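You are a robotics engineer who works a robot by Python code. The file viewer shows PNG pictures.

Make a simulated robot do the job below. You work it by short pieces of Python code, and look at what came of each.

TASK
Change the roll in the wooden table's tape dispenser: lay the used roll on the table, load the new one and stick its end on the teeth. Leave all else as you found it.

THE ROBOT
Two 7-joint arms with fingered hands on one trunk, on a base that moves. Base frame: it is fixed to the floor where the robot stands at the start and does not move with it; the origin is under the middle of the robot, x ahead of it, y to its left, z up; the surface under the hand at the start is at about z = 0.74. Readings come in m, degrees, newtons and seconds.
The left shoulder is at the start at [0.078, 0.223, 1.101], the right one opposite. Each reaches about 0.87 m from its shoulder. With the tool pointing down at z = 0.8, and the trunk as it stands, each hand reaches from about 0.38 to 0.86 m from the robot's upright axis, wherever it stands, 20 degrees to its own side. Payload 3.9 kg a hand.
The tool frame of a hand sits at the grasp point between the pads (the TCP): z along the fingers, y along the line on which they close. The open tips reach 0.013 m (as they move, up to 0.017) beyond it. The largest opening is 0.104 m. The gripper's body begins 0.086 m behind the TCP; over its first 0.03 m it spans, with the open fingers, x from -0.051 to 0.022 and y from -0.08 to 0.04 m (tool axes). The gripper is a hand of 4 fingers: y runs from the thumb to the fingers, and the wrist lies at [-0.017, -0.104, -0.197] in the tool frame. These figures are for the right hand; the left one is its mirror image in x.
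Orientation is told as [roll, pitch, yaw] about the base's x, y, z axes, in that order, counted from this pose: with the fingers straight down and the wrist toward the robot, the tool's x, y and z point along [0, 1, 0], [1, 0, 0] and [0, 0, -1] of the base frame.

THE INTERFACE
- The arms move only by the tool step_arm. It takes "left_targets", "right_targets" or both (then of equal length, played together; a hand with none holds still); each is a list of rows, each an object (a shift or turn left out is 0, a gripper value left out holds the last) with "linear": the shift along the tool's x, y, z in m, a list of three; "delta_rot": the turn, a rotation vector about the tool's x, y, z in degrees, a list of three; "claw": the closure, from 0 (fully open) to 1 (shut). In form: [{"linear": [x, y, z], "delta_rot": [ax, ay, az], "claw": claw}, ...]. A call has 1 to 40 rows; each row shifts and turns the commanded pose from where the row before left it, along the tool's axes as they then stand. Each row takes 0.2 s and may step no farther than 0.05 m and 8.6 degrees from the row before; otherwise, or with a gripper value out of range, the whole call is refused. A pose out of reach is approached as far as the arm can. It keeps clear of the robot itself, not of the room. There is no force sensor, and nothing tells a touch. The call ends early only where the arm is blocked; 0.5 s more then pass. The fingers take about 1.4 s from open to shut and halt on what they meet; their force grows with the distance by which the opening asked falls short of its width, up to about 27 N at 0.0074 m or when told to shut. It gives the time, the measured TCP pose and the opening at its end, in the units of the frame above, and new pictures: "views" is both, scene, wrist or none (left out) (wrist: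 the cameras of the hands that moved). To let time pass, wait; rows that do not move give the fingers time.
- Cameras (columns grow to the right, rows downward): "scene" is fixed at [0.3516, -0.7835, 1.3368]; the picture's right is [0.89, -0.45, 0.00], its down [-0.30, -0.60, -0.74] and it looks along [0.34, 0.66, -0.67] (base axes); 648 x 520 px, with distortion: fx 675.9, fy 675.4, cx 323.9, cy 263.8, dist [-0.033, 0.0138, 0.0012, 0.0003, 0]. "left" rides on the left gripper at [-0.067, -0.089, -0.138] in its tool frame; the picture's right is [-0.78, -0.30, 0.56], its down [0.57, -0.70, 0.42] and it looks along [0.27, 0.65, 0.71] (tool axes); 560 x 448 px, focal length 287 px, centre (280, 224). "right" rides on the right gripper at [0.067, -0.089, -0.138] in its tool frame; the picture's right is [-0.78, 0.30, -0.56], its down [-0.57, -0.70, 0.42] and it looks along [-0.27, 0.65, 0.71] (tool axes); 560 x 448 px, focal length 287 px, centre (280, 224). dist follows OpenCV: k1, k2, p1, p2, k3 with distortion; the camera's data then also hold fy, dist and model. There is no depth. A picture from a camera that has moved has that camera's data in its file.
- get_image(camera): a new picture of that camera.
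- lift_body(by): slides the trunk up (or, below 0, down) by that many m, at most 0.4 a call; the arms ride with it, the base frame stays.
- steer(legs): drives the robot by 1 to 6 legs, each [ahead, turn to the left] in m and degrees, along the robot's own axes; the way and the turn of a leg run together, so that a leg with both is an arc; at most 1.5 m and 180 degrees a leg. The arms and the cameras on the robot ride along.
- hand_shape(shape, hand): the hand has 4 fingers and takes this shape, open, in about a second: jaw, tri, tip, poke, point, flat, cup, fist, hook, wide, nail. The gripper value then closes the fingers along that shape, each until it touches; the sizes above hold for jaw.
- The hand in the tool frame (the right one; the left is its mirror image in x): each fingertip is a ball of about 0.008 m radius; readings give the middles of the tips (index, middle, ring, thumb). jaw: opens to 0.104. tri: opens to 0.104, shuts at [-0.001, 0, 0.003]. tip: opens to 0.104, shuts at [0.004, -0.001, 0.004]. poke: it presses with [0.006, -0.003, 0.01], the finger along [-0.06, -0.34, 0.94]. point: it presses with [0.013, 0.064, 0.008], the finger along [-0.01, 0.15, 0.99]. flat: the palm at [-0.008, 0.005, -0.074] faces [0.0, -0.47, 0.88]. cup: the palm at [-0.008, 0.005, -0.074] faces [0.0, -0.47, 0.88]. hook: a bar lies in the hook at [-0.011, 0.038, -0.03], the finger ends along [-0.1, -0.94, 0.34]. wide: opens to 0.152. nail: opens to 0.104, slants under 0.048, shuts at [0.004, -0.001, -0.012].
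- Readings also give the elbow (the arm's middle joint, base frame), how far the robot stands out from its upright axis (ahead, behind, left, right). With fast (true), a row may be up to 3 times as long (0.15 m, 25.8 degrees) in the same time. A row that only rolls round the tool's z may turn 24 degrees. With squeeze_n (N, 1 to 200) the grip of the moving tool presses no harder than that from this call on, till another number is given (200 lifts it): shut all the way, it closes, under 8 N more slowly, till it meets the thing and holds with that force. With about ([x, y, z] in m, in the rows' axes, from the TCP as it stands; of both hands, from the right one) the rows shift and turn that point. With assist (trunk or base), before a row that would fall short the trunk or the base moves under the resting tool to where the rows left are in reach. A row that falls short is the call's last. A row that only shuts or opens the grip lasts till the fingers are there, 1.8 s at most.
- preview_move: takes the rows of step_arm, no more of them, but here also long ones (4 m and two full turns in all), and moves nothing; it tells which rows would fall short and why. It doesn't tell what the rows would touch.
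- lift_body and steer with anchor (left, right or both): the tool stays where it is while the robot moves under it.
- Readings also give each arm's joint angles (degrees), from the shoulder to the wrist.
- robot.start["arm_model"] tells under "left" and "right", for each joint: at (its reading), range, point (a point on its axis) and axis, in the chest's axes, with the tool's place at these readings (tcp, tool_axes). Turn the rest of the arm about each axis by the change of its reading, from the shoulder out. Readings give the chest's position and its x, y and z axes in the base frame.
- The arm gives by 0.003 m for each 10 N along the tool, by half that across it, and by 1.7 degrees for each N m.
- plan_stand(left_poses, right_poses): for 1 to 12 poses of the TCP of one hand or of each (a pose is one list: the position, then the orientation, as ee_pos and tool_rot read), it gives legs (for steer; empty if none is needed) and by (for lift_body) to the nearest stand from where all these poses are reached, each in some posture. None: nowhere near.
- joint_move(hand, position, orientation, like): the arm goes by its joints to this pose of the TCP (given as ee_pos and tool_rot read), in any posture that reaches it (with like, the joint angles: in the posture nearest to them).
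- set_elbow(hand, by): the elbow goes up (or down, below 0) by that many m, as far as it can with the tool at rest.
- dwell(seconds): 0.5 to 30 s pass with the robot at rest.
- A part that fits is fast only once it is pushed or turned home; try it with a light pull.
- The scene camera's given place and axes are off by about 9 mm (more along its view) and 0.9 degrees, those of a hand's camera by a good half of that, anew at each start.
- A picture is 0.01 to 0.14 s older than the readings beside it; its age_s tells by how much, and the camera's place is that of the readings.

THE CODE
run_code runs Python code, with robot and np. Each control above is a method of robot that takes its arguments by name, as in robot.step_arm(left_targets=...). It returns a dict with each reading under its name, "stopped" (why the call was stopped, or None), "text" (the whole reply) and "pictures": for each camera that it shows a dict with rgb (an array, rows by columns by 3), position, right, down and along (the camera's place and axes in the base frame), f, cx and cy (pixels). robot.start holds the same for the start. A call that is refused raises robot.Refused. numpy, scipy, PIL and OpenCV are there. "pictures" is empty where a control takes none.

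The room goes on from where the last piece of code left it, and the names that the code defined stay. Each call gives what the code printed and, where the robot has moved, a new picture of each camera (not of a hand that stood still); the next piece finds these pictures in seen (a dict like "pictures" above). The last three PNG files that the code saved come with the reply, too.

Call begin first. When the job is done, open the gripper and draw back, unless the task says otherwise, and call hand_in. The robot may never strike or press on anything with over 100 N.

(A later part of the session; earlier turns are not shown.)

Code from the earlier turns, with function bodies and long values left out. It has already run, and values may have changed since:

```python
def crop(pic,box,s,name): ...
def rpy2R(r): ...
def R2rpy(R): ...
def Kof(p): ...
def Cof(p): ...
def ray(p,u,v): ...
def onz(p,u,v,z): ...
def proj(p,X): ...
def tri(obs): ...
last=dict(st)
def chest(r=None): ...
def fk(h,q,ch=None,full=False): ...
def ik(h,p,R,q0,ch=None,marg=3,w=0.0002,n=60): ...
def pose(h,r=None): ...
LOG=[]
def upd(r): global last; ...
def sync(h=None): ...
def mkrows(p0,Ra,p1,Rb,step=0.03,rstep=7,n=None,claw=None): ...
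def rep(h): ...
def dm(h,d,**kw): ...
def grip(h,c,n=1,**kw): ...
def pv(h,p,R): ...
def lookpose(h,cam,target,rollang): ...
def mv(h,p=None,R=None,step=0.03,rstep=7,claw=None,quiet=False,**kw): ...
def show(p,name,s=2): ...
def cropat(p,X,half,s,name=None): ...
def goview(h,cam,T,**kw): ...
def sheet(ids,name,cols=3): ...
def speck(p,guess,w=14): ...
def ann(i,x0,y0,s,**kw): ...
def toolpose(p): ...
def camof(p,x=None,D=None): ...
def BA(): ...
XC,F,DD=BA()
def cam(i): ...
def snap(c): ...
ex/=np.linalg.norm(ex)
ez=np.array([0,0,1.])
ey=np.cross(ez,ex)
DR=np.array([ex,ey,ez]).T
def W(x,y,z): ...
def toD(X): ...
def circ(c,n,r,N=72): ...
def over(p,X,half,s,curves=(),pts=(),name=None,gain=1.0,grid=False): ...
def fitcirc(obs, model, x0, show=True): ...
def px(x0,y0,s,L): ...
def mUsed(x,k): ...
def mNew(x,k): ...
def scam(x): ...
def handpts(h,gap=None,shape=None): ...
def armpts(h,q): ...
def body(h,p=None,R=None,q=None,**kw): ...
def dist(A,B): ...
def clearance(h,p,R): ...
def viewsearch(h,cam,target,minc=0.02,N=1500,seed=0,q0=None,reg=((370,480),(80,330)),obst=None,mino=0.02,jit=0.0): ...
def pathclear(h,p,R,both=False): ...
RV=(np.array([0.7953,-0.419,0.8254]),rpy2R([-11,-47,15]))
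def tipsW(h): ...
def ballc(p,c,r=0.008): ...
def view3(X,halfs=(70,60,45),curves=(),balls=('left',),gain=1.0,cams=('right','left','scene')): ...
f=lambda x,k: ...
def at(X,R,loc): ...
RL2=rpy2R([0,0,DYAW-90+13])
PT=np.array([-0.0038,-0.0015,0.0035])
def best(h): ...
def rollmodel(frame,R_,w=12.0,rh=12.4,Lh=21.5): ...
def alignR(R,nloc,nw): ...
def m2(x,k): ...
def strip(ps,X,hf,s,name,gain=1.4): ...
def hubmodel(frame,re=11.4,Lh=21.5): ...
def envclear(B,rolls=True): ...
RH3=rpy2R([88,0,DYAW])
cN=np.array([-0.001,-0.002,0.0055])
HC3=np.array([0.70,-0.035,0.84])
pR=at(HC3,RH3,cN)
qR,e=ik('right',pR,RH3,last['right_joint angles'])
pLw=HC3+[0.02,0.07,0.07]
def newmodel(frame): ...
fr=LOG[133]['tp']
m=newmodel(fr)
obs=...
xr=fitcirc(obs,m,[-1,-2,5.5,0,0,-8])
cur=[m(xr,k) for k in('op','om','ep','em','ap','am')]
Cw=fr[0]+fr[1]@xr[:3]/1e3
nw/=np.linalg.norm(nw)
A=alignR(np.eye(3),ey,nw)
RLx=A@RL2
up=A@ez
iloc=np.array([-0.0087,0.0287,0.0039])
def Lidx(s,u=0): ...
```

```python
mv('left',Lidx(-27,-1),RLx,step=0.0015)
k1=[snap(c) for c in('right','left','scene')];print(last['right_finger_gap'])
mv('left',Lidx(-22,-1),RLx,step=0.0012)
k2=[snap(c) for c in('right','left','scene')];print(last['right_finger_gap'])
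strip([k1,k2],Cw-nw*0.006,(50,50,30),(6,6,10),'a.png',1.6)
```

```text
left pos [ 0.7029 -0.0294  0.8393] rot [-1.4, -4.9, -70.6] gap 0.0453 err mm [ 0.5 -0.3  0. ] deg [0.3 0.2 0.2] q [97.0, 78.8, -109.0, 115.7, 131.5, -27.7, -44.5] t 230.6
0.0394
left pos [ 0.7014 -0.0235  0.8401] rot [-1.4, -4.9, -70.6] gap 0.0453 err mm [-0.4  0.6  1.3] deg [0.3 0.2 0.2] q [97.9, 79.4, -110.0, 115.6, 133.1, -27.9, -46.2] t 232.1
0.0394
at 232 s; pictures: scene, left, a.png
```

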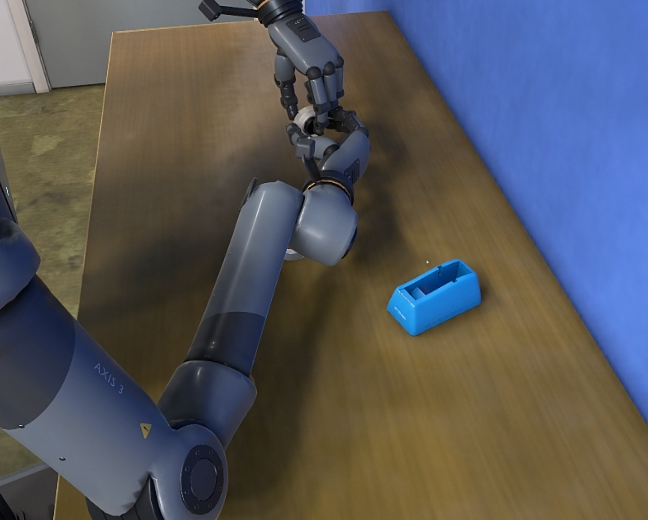

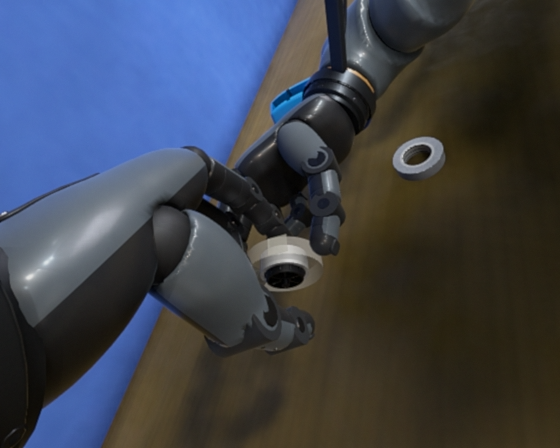

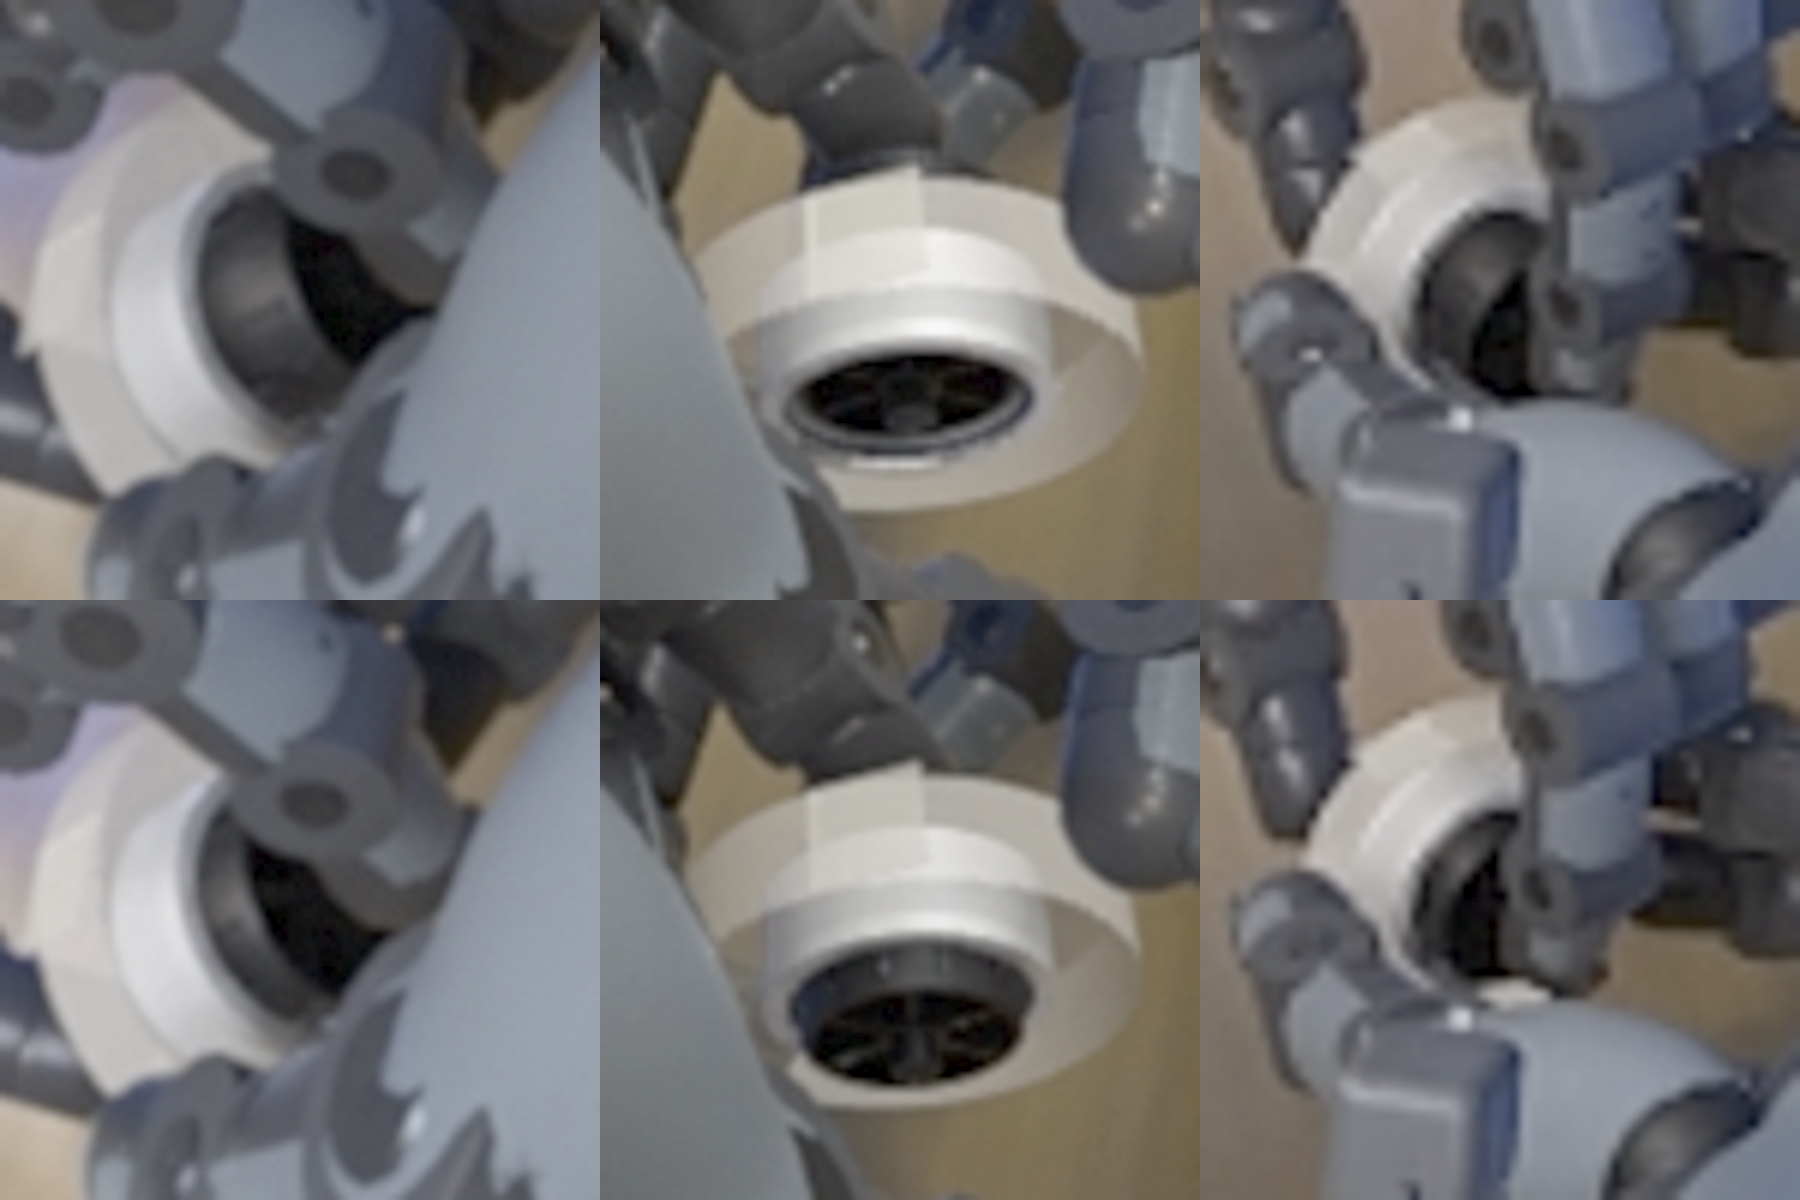

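```python
mv('left',Lidx(-26,-1),RLx,step=0.002,quiet=True)
mv('left',Lidx(-29,32),RLx,step=0.008,quiet=True)
xr[5]=0
fw=np.cross(up,nw);print(fw@ex)
def tabcurve(C,n,upv,ang,L=11.5,R_=24.2):
    f=np.cross(upv,n);a=np.radians(ang);r=upv*np.cos(a)+f*np.sin(a);t=-upv*np.sin(a)+f*np.cos(a)
    P0=C+r*R_/1e3;pts=[]
    for s in np.linspace(0,1,8):
        pts+=[P0+n*0.006+t*L*s/1e3,P0-n*0.006+t*L*s/1e3,P0+n*0.012*(s-.5),P0+t*L/1e3+n*0.012*(s-.5)]
    return np.array(pts)
k=view3(Cw,cams=('right','left','scene'),halfs=(50,50,32),balls=(),gain=1.6,curves=[m(xr,k) for k in('op','om','em','ep')]+[tabcurve(Cw,nw,up,12)])
```

```text
-0.9997678678365286
a.png id 145 box (235, 239, 335, 339) scale 9
b.png id 146 box (260, 239, 360, 339) scale 9
c.png id 147 box (278, 92, 342, 156) scale 15
at 234 s; pictures: scene, left, a.png, b.png, c.png
```

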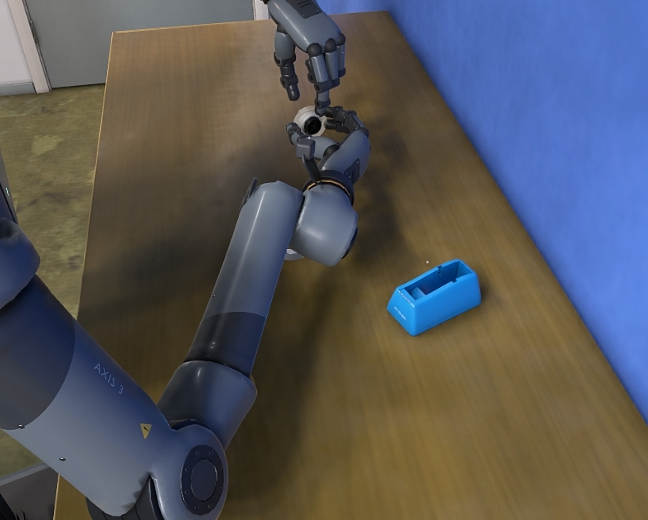

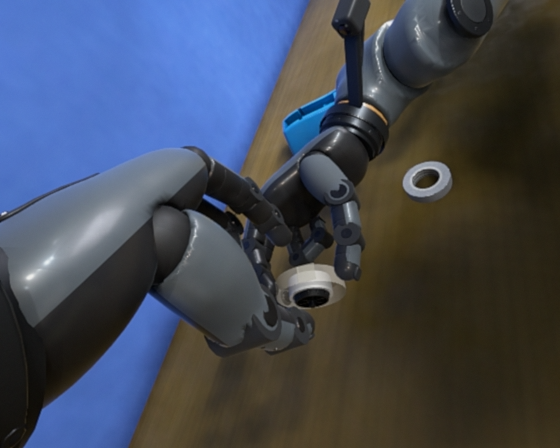

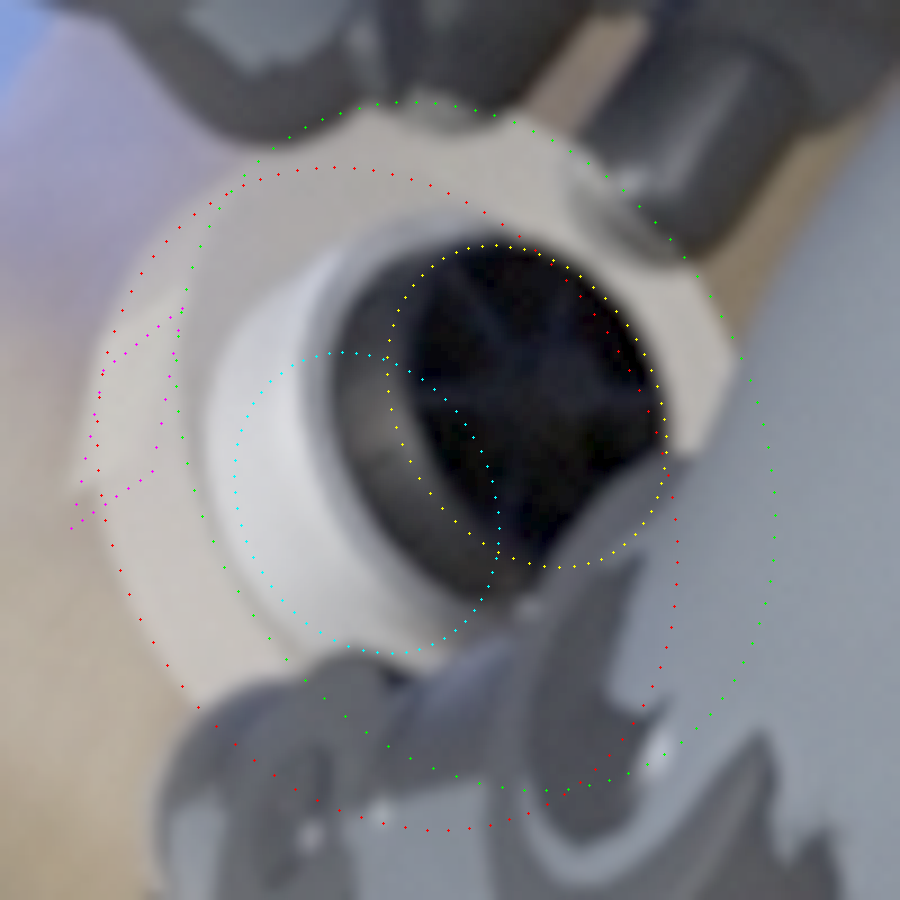

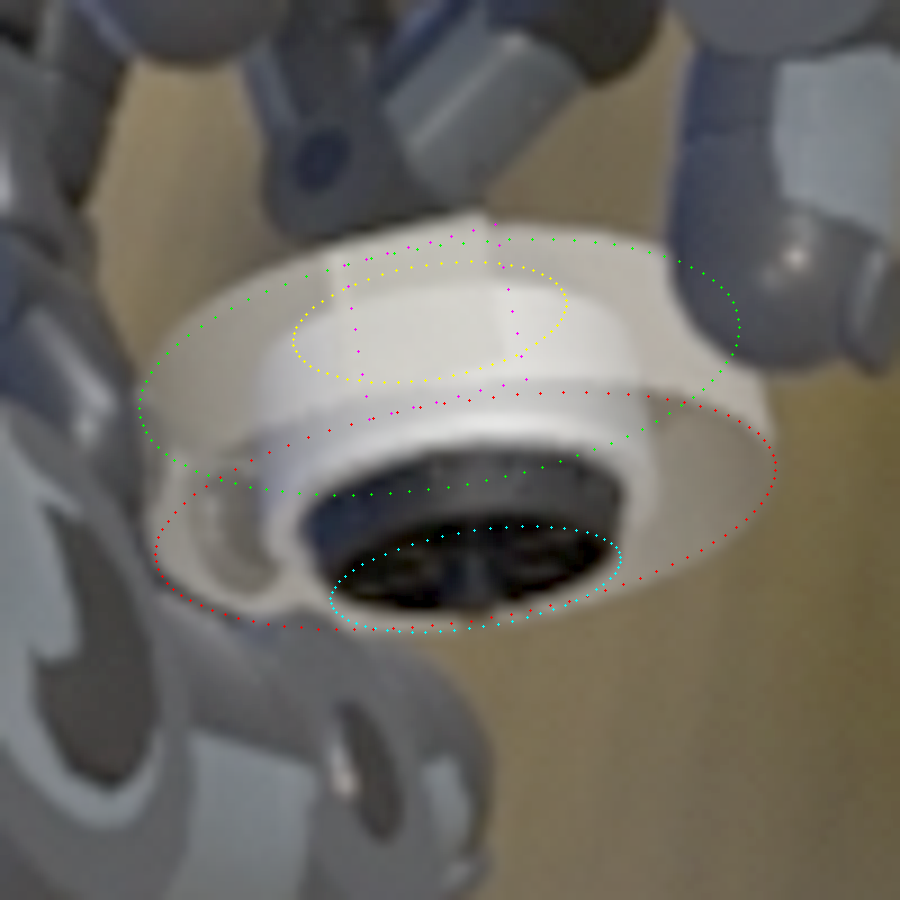

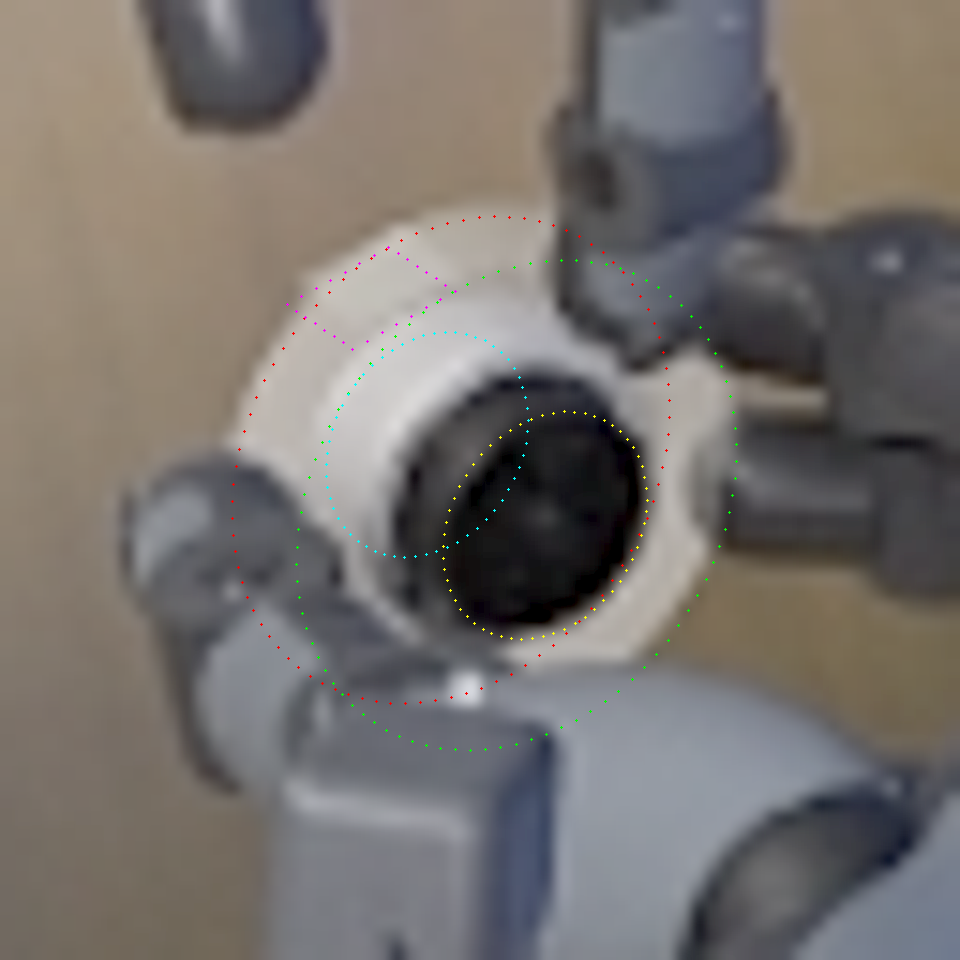

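```python
Cw2=Cw+up*0.0006-nw*0.0003
def Lp(u,f=-1.0,s=0): return at(Cw2+up*u/1e3+fw*f/1e3+nw*s/1e3,RLx,PT)
mv('left',Lp(40),RLx,step=0.008,quiet=True)
grip('left',0.80,n=2)
mv('left',Lp(21.0),RLx,step=0.005)
k1=[snap(c) for c in('right','left','scene')]
print([((t-Cw2)@np.array([fw,nw,up]).T*1e3).round(1) for t in tipsW('left')[[0,3]]])
grip('left',1.0,n=1,squeeze_n=5)
print([((t-Cw2)@np.array([fw,nw,up]).T*1e3).round(1) for t in tipsW('left')[[0,3]]])
k2=[snap(c) for c in('right','left','scene')]
strip([k1,k2],Cw+up*0.01,(50,50,30),(6,6,10),'a.png',1.4)
```

```text
left gap 0.0207 tips [[-0.0079, 0.0153, 0.0036], [0.0111, -0.0026, -0.0463], [0.0307, -0.0066, -0.0536], [-0.0004, -0.0188, 0.0029]] None
left pos [ 0.705  -0.0304  0.8622] rot [-1.3, -4.9, -70.7] gap 0.0215 err mm [-0.6  0.1  0.5] deg [0.4 0.1 0.1] q [99.9, 80.0, -108.7, 116.0, 132.6, -30.1, -43.4] t 237.6
[array([ -0.8, -19.1,  20.5]), array([ 0.2, 17.7, 22.2])]
left gap 0.005 tips [[-0.0076, 0.0091, 0.0051], [0.0112, -0.003, -0.0485], [0.0298, -0.0064, -0.0569], [0.0014, -0.0137, 0.0024]] None
[array([  0.6, -11.2,  19.5]), array([-3. , 13.1, 22.4])]
at 239 s; pictures: scene, left, a.png
```

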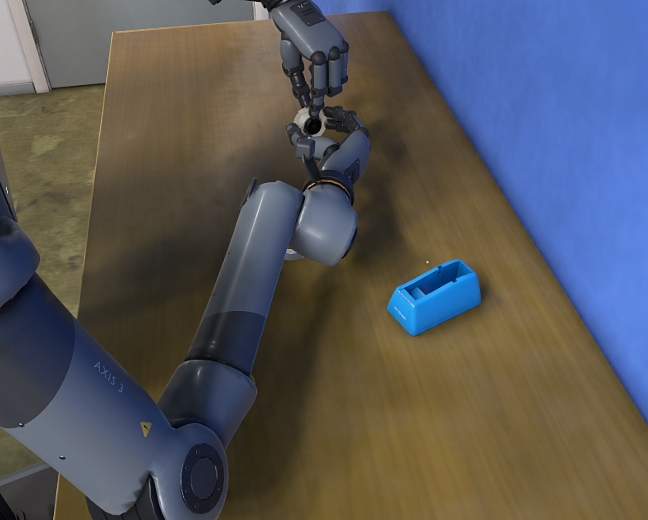

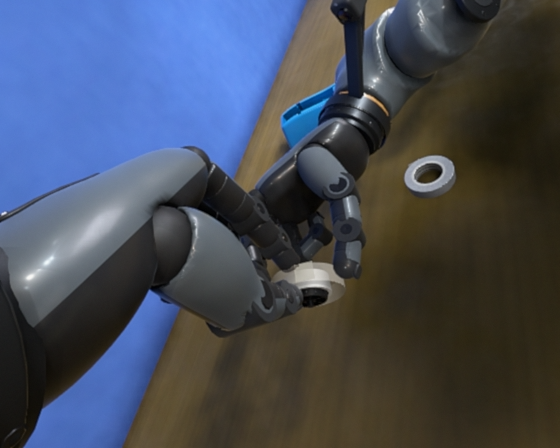

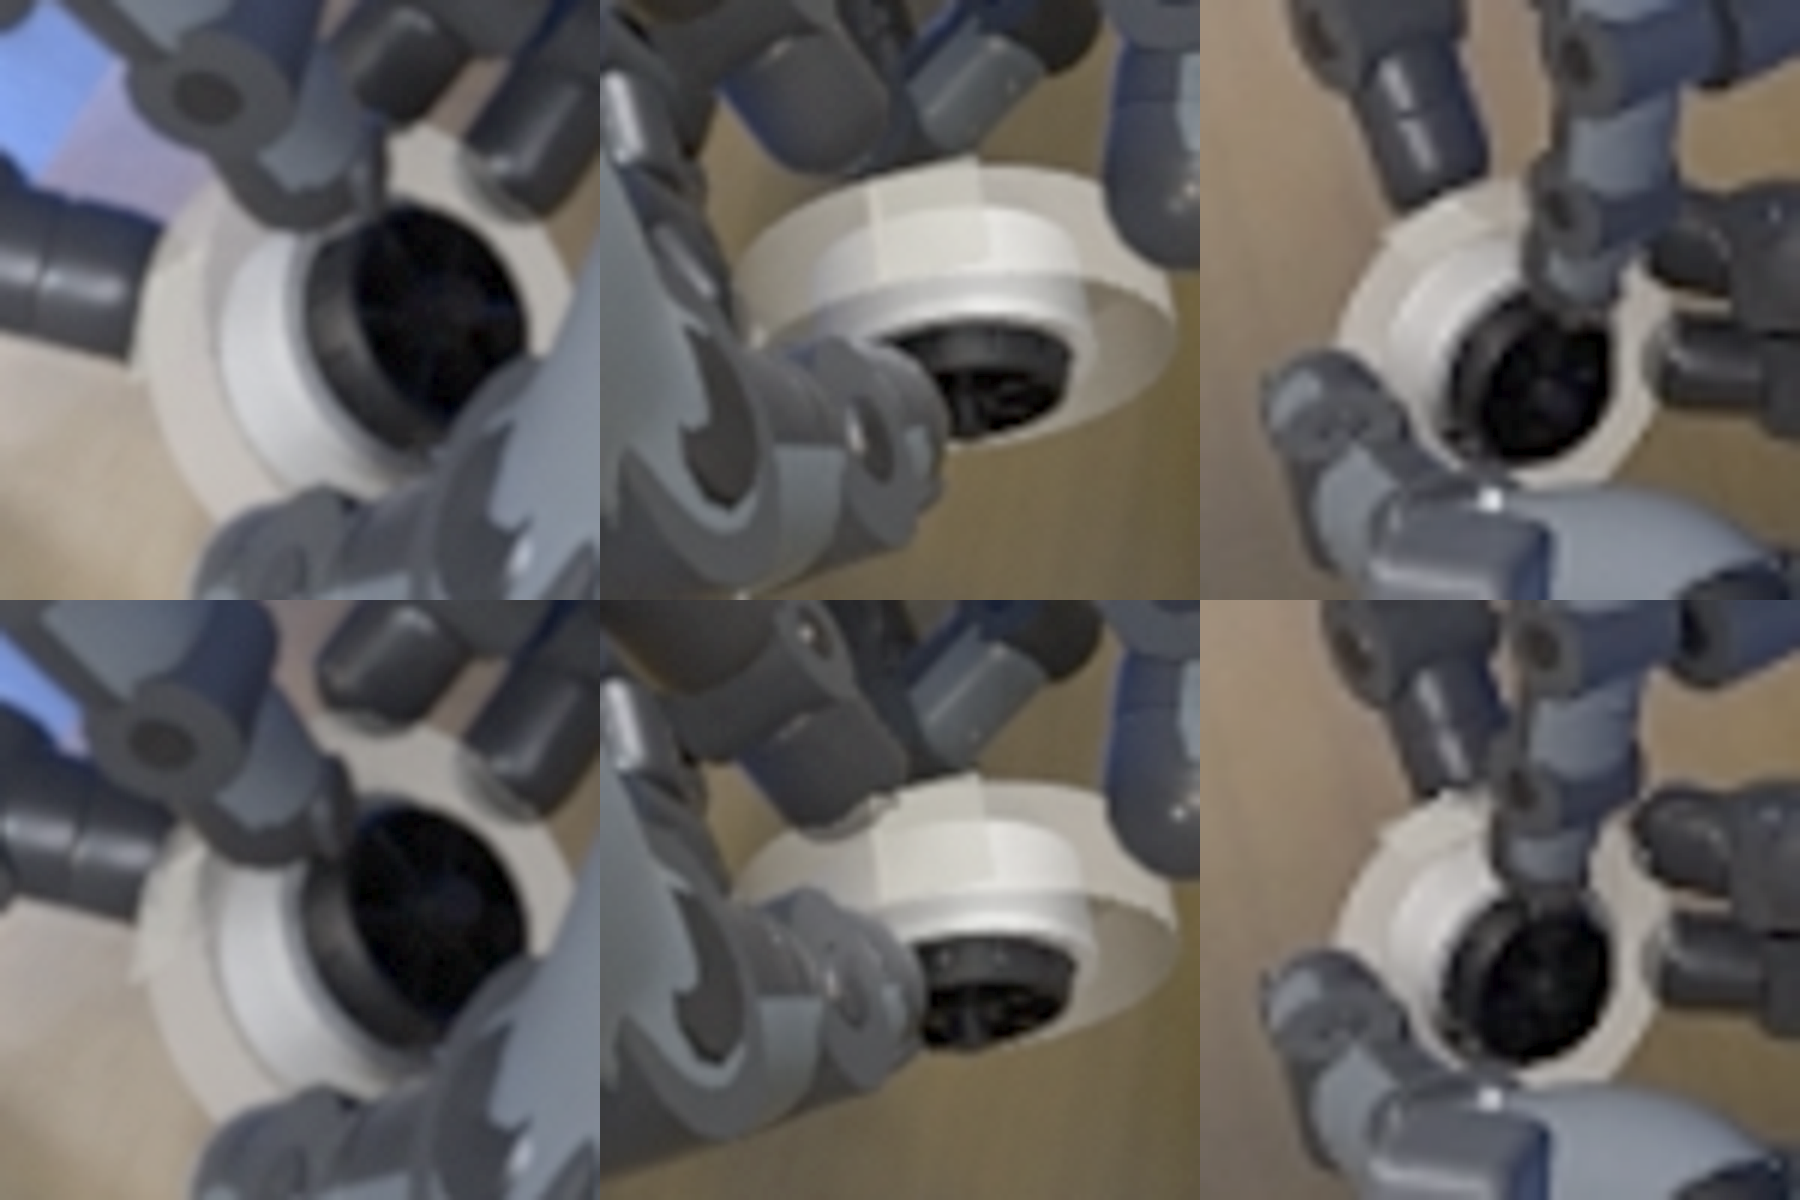

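```python
grip('right',0.42,n=2,squeeze_n=200)
print(last['left_finger_gap'],last['left_fingertips'])
k1=[snap(c) for c in('right','left','scene')]
dm('right',-0.05*nw,step=0.012)
print(last['left_finger_gap'],last['left_fingertips'])
k=view3(Cw,cams=('right','left','scene'),halfs=(45,50,32),balls=(),gain=1.5)
```

```text
right gap 0.0602 tips [[0.0092, 0.0375, 0.0043], [-0.0105, 0.0375, 0.0048], [-0.03, -0.007, -0.0555], [-0.0003, -0.0394, 0.0032]] None
0.0041 [[-0.0072, 0.0095, 0.0043], [0.0111, -0.0033, -0.0564], [0.0304, -0.0045, -0.0624], [0.0014, -0.0137, 0.0024]]
right pos [ 0.7083 -0.0884  0.8455] rot [88.4, 0.3, 4.7] gap 0.0602 err mm [ 0.5  1.4 -0.4] deg [ 0.4  0.3 -0.2] q [18.9, 33.4, -48.6, 107.9, 62.7, -5.2, 62.5] t 241.9
0.0041 [[-0.0072, 0.0095, 0.0043], [0.0111, -0.0033, -0.0564], [0.0304, -0.0045, -0.0624], [0.0014, -0.0137, 0.0024]]
a.png id 157 box (206, 265, 296, 355) scale 10
b.png id 158 box (257, 236, 357, 336) scale 9
c.png id 159 box (278, 92, 342, 156) scale 15
at 242 s; pictures: scene, right, a.png, b.png, c.png
```

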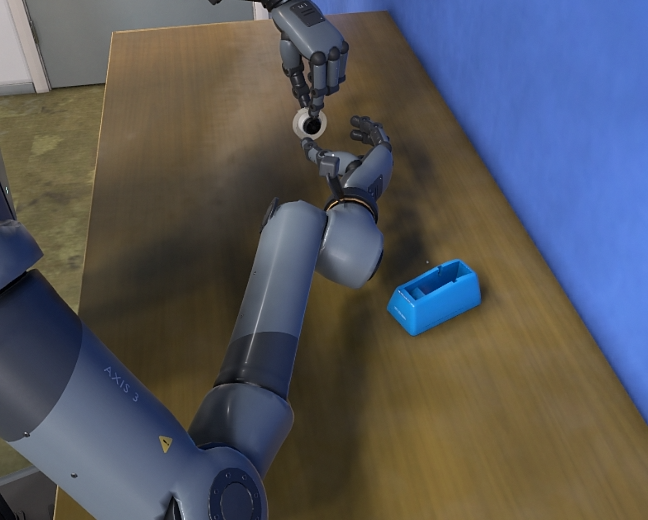

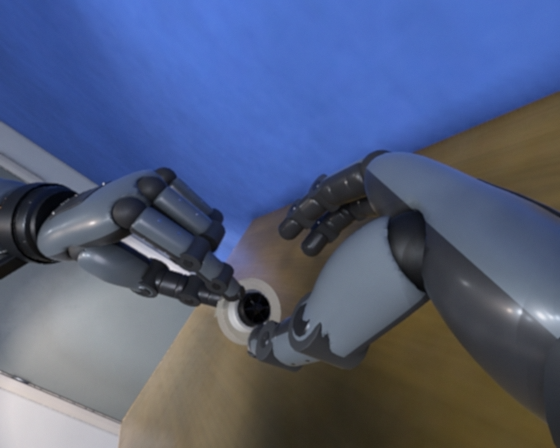

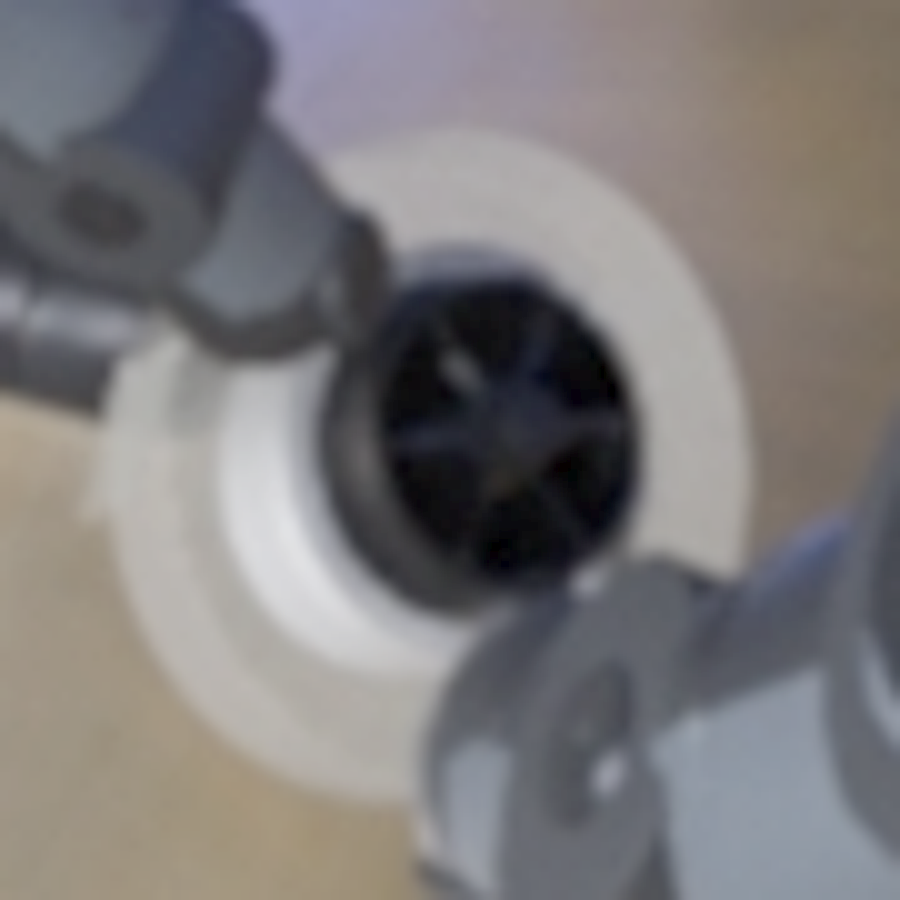

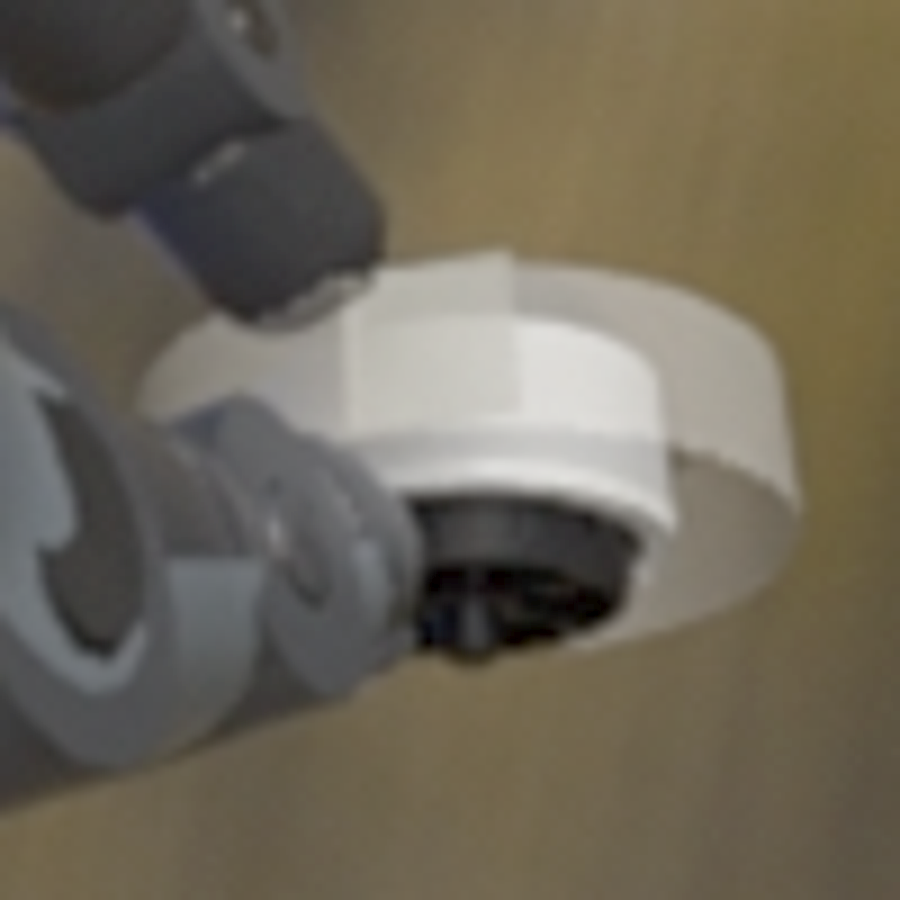

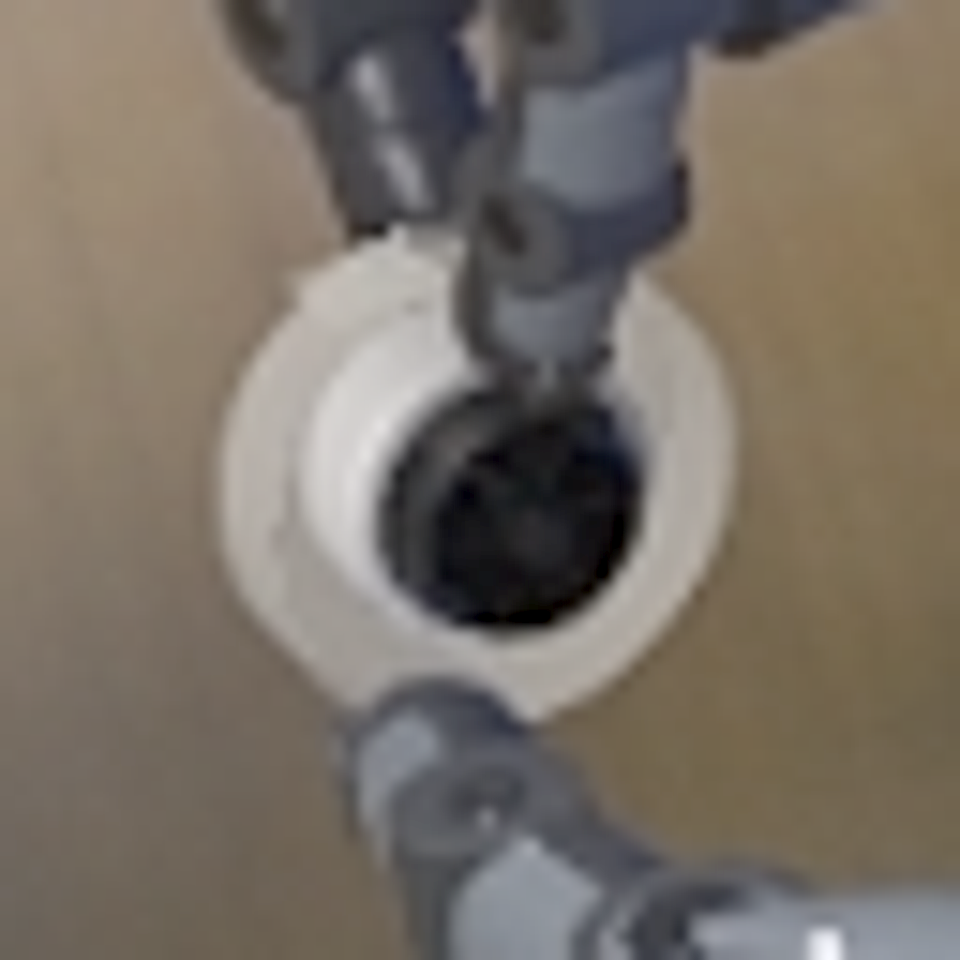

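```python
Fr=np.array([up,np.cross(nw,up),nw]).T
m=newmodel((Cw2,Fr))
obs=[(cam(157),'om',px(206,265,10,[(470,125),(620,195),(720,340),(755,480)])),
(cam(157),'op',px(206,265,10,[(115,570),(180,700),(280,775),(390,803)])),
(cam(157),'em',px(206,265,10,[(375,420),(420,305),(510,275),(600,335),(642,450),(590,570),(430,545)])),
(cam(157),'cm',px(206,265,10,[(292,440),(460,240),(360,590)])),
(cam(158),'om',px(257,236,9,[(140,390),(200,325),(600,270),(720,305),(770,345)])),
(cam(158),'op',px(257,236,9,[(690,452),(780,485),(803,520),(740,590),(620,640)])),
(cam(158),'ep',px(257,236,9,[(500,568),(600,572),(632,595),(570,638)])),
(cam(159),'op',px(278,92,15,[(217,500),(245,380),(240,600),(310,690)])),
(cam(159),'om',px(278,92,15,[(740,440),(690,310),(700,570),(600,685)])),
(cam(159),'em',px(278,92,15,[(425,560),(470,460),(570,412),(645,490),(600,595),(510,632)]))]
xq=fitcirc(obs,m,[0,0,0,0,0,0])
Cn=Cw2+Fr@xq[:3]/1e3;nn=Fr@np.array([np.tan(np.radians(xq[3])),np.tan(np.radians(xq[4])),1]);nn/=np.linalg.norm(nn)
pl,Rl=LOG[158]['tp'];cL=Rl.T@(Cn-pl);nL=Rl.T@nn;print('in left tool',cL,nL,'world n in D',nn@DR)
cur=[m(xq,k) for k in('op','om','ep','em','ap','am')]
over(cam(157),Cn,40,11,cur,name='a.png',gain=1.3);over(cam(158),Cn,45,10,cur,name='b.png',gain=1.3)
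w1=(np.array([0.74,-0.22,0.90]),rpy2R([60,-15,10]));w2=(np.array([0.78,-0.43,0.89]),RV[1])
print(pathclear('right',*w1,True))
pv('right',*w1)
```

```text
fit [-1.1825  0.3252  2.4897  1.5615  3.195  -0.7222] rms px 0.51 sd [0.1669 0.1249 0.1898 0.5792 0.6682 0.2807]
in left tool [-0.0048 -0.0041  0.0265] [ 0.2809 -0.9594 -0.0229] world n in D [ 0.0342  0.9971 -0.0674]
a.png id 157 box (210, 271, 290, 351) scale 11
b.png id 158 box (263, 245, 353, 335) scale 10
(np.float64(0.0024), np.float64(0.0412))
every row is in reach
right fingertips at the last pose, as now bent (base frame): [[0.773, -0.205, 0.915], [0.779, -0.215, 0.898], [0.744, -0.282, 0.898], [0.703, -0.224, 0.888]]
at 242 s; pictures: scene, a.png, b.png
```

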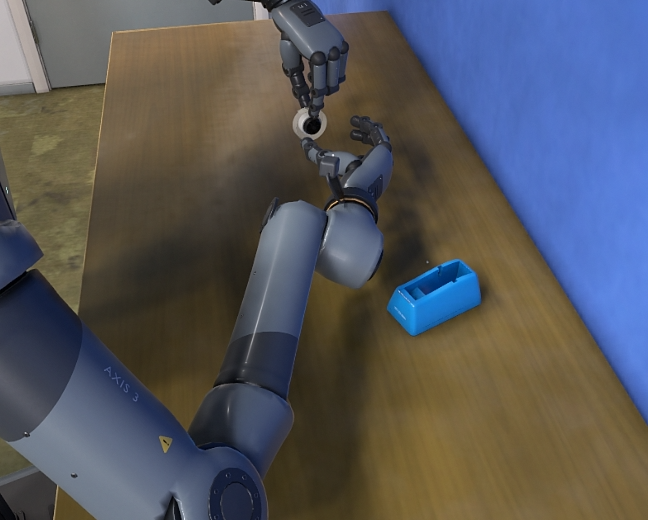

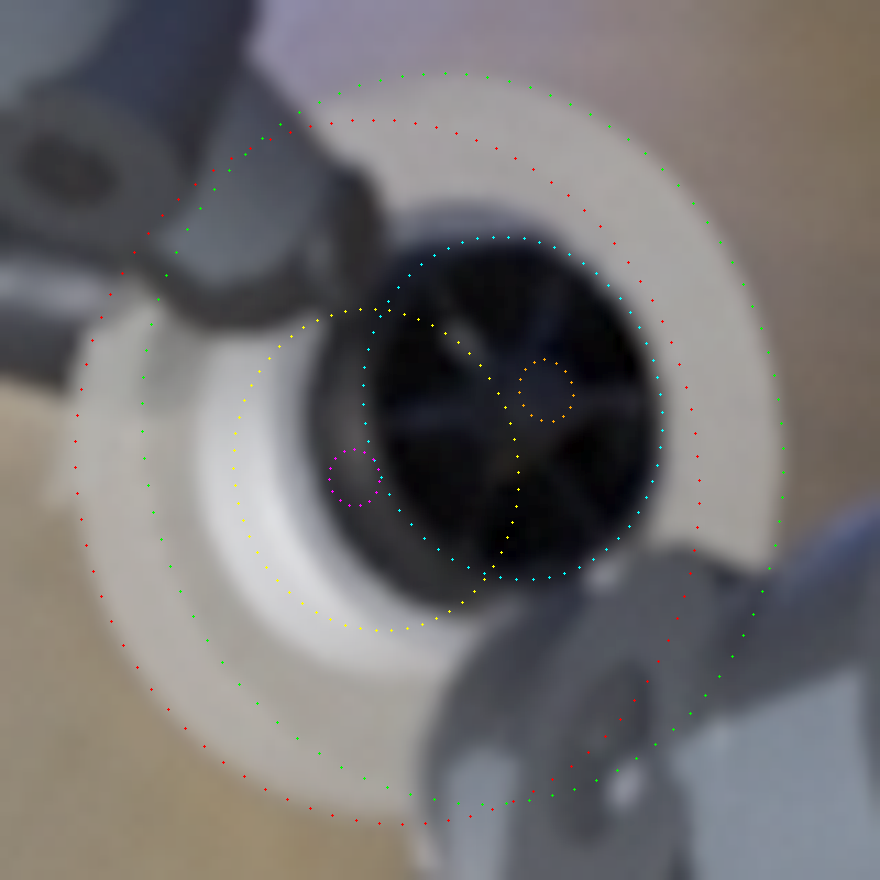

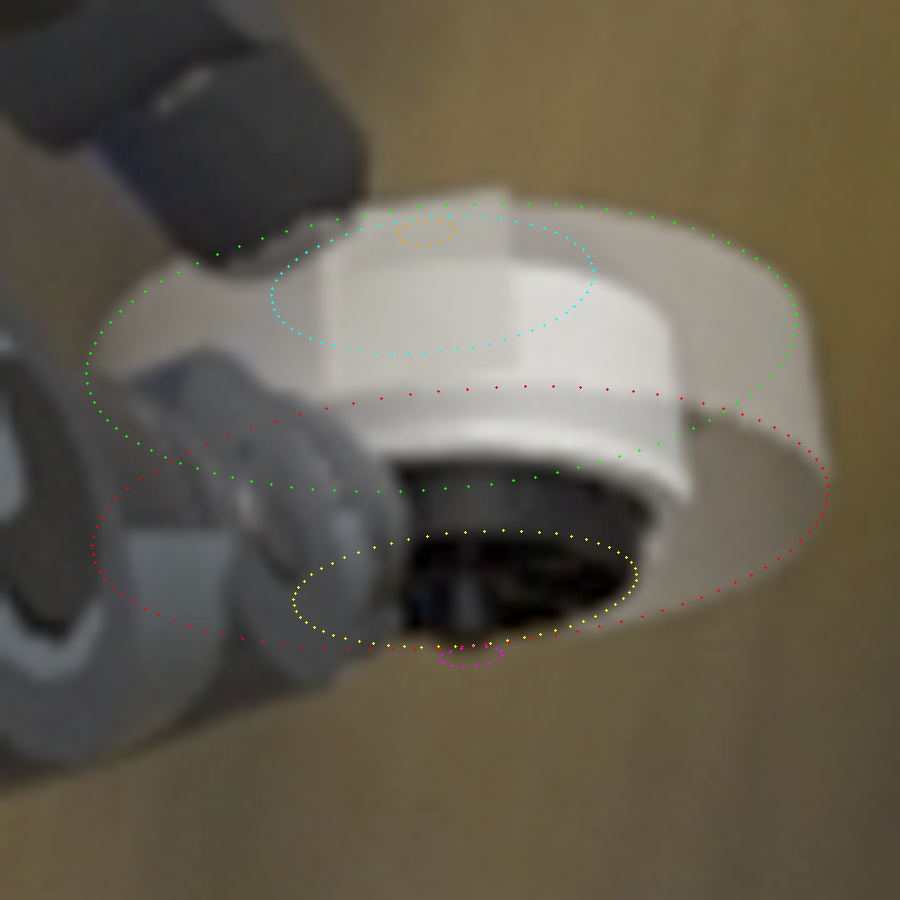

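```python
dm('right',[0.0,-0.005,0.06],quiet=True)
w1=(np.array([0.74,-0.22,0.93]),rpy2R([60,-15,10]))
for w in(w1,w2,(RV[0]+[0,-0.004,0.006],RV[1])):
    c=pathclear('right',*w,True);print(c);assert min(c)>0.015
    assert mv('right',*w,step=0.04,rstep=8,quiet=True)
rep('right')
RLd=alignR(RL2,nL,ey);cHub=cL+nL*xq[5]/1e3
def Lh(x,y,z): return at(W(x,y,z),RLd,cHub)
print(R2rpy(RLd),pathclear('left',Lh(0,0,100),RLd,True))
mv('left',Lh(0,0,100),RLd,step=0.025,quiet=True)
mv('left',Lh(0,0,64),RLd,step=0.008)
print(last['left_fingertips'])
def dispcurve():
    P_=[]
    for a,b in(('wBL','wBR'),('wFL','wFR'),('sLb','sLf'),('sRb','sRf')): P_+=[F[a]+(F[b]-F[a])*t for t in np.linspace(0,1,6)]
    return np.array(P_)
def heldcurves():
    p,R=best('left');c=p+R@cL;n=R@nL;h=p+R@cHub
    return [circ(c+n*0.006,n,0.0242),circ(c-n*0.006,n,0.0242),np.vstack([circ(h+n*s,n,0.0112,40) for s in(0.01075,-0.01075)]),np.vstack([circ(h+n*s,n,0.002,14) for s in(0.015,-0.015)])]
k=view3(W(0,0,60),cams=('right','left','scene'),halfs=(95,55,40),balls=(),gain=1.3,curves=heldcurves()+[dispcurve()])
```

```text
(np.float64(0.0507), np.float64(0.0239))
(np.float64(0.0564), np.float64(0.1474))
(np.float64(0.0437), np.float64(0.3025))
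right pos [ 0.7958 -0.4228  0.8282] rot [-10.8, -46.7, 14.6] gap 0.0603 err mm [ 0.5  0.2 -3.2] deg [ 0.1  0.3 -0.3] q [-5.5, 27.2, -15.5, 107.8, -29.8, -16.9, 47.2] t 247.6
[ -0.3329  -1.2722 -68.7572] (np.float64(0.0534), np.float64(0.0209))
left pos [ 0.739  -0.337   0.8307] rot [-0.6, -1.1, -68.9] gap 0.0045 err mm [-1.1  0.6  0.2] deg [ 0.1  0.3 -0.1] q [114.0, 20.9, -117.9, 87.8, 124.7, -12.8, -0.4] t 252.0
[[-0.0065, 0.0073, 0.0037], [0.0111, -0.0033, -0.0564], [0.0304, -0.0045, -0.0624], [0.0004, -0.0148, 0.0023]]
a.png id 160 box (-7, 127, 183, 317) scale 5
b.png id 161 box (255, 235, 365, 345) scale 8
c.png id 162 box (408, 227, 488, 307) scale 12
at 252 s; pictures: scene, right, left, a.png, b.png, c.png
```

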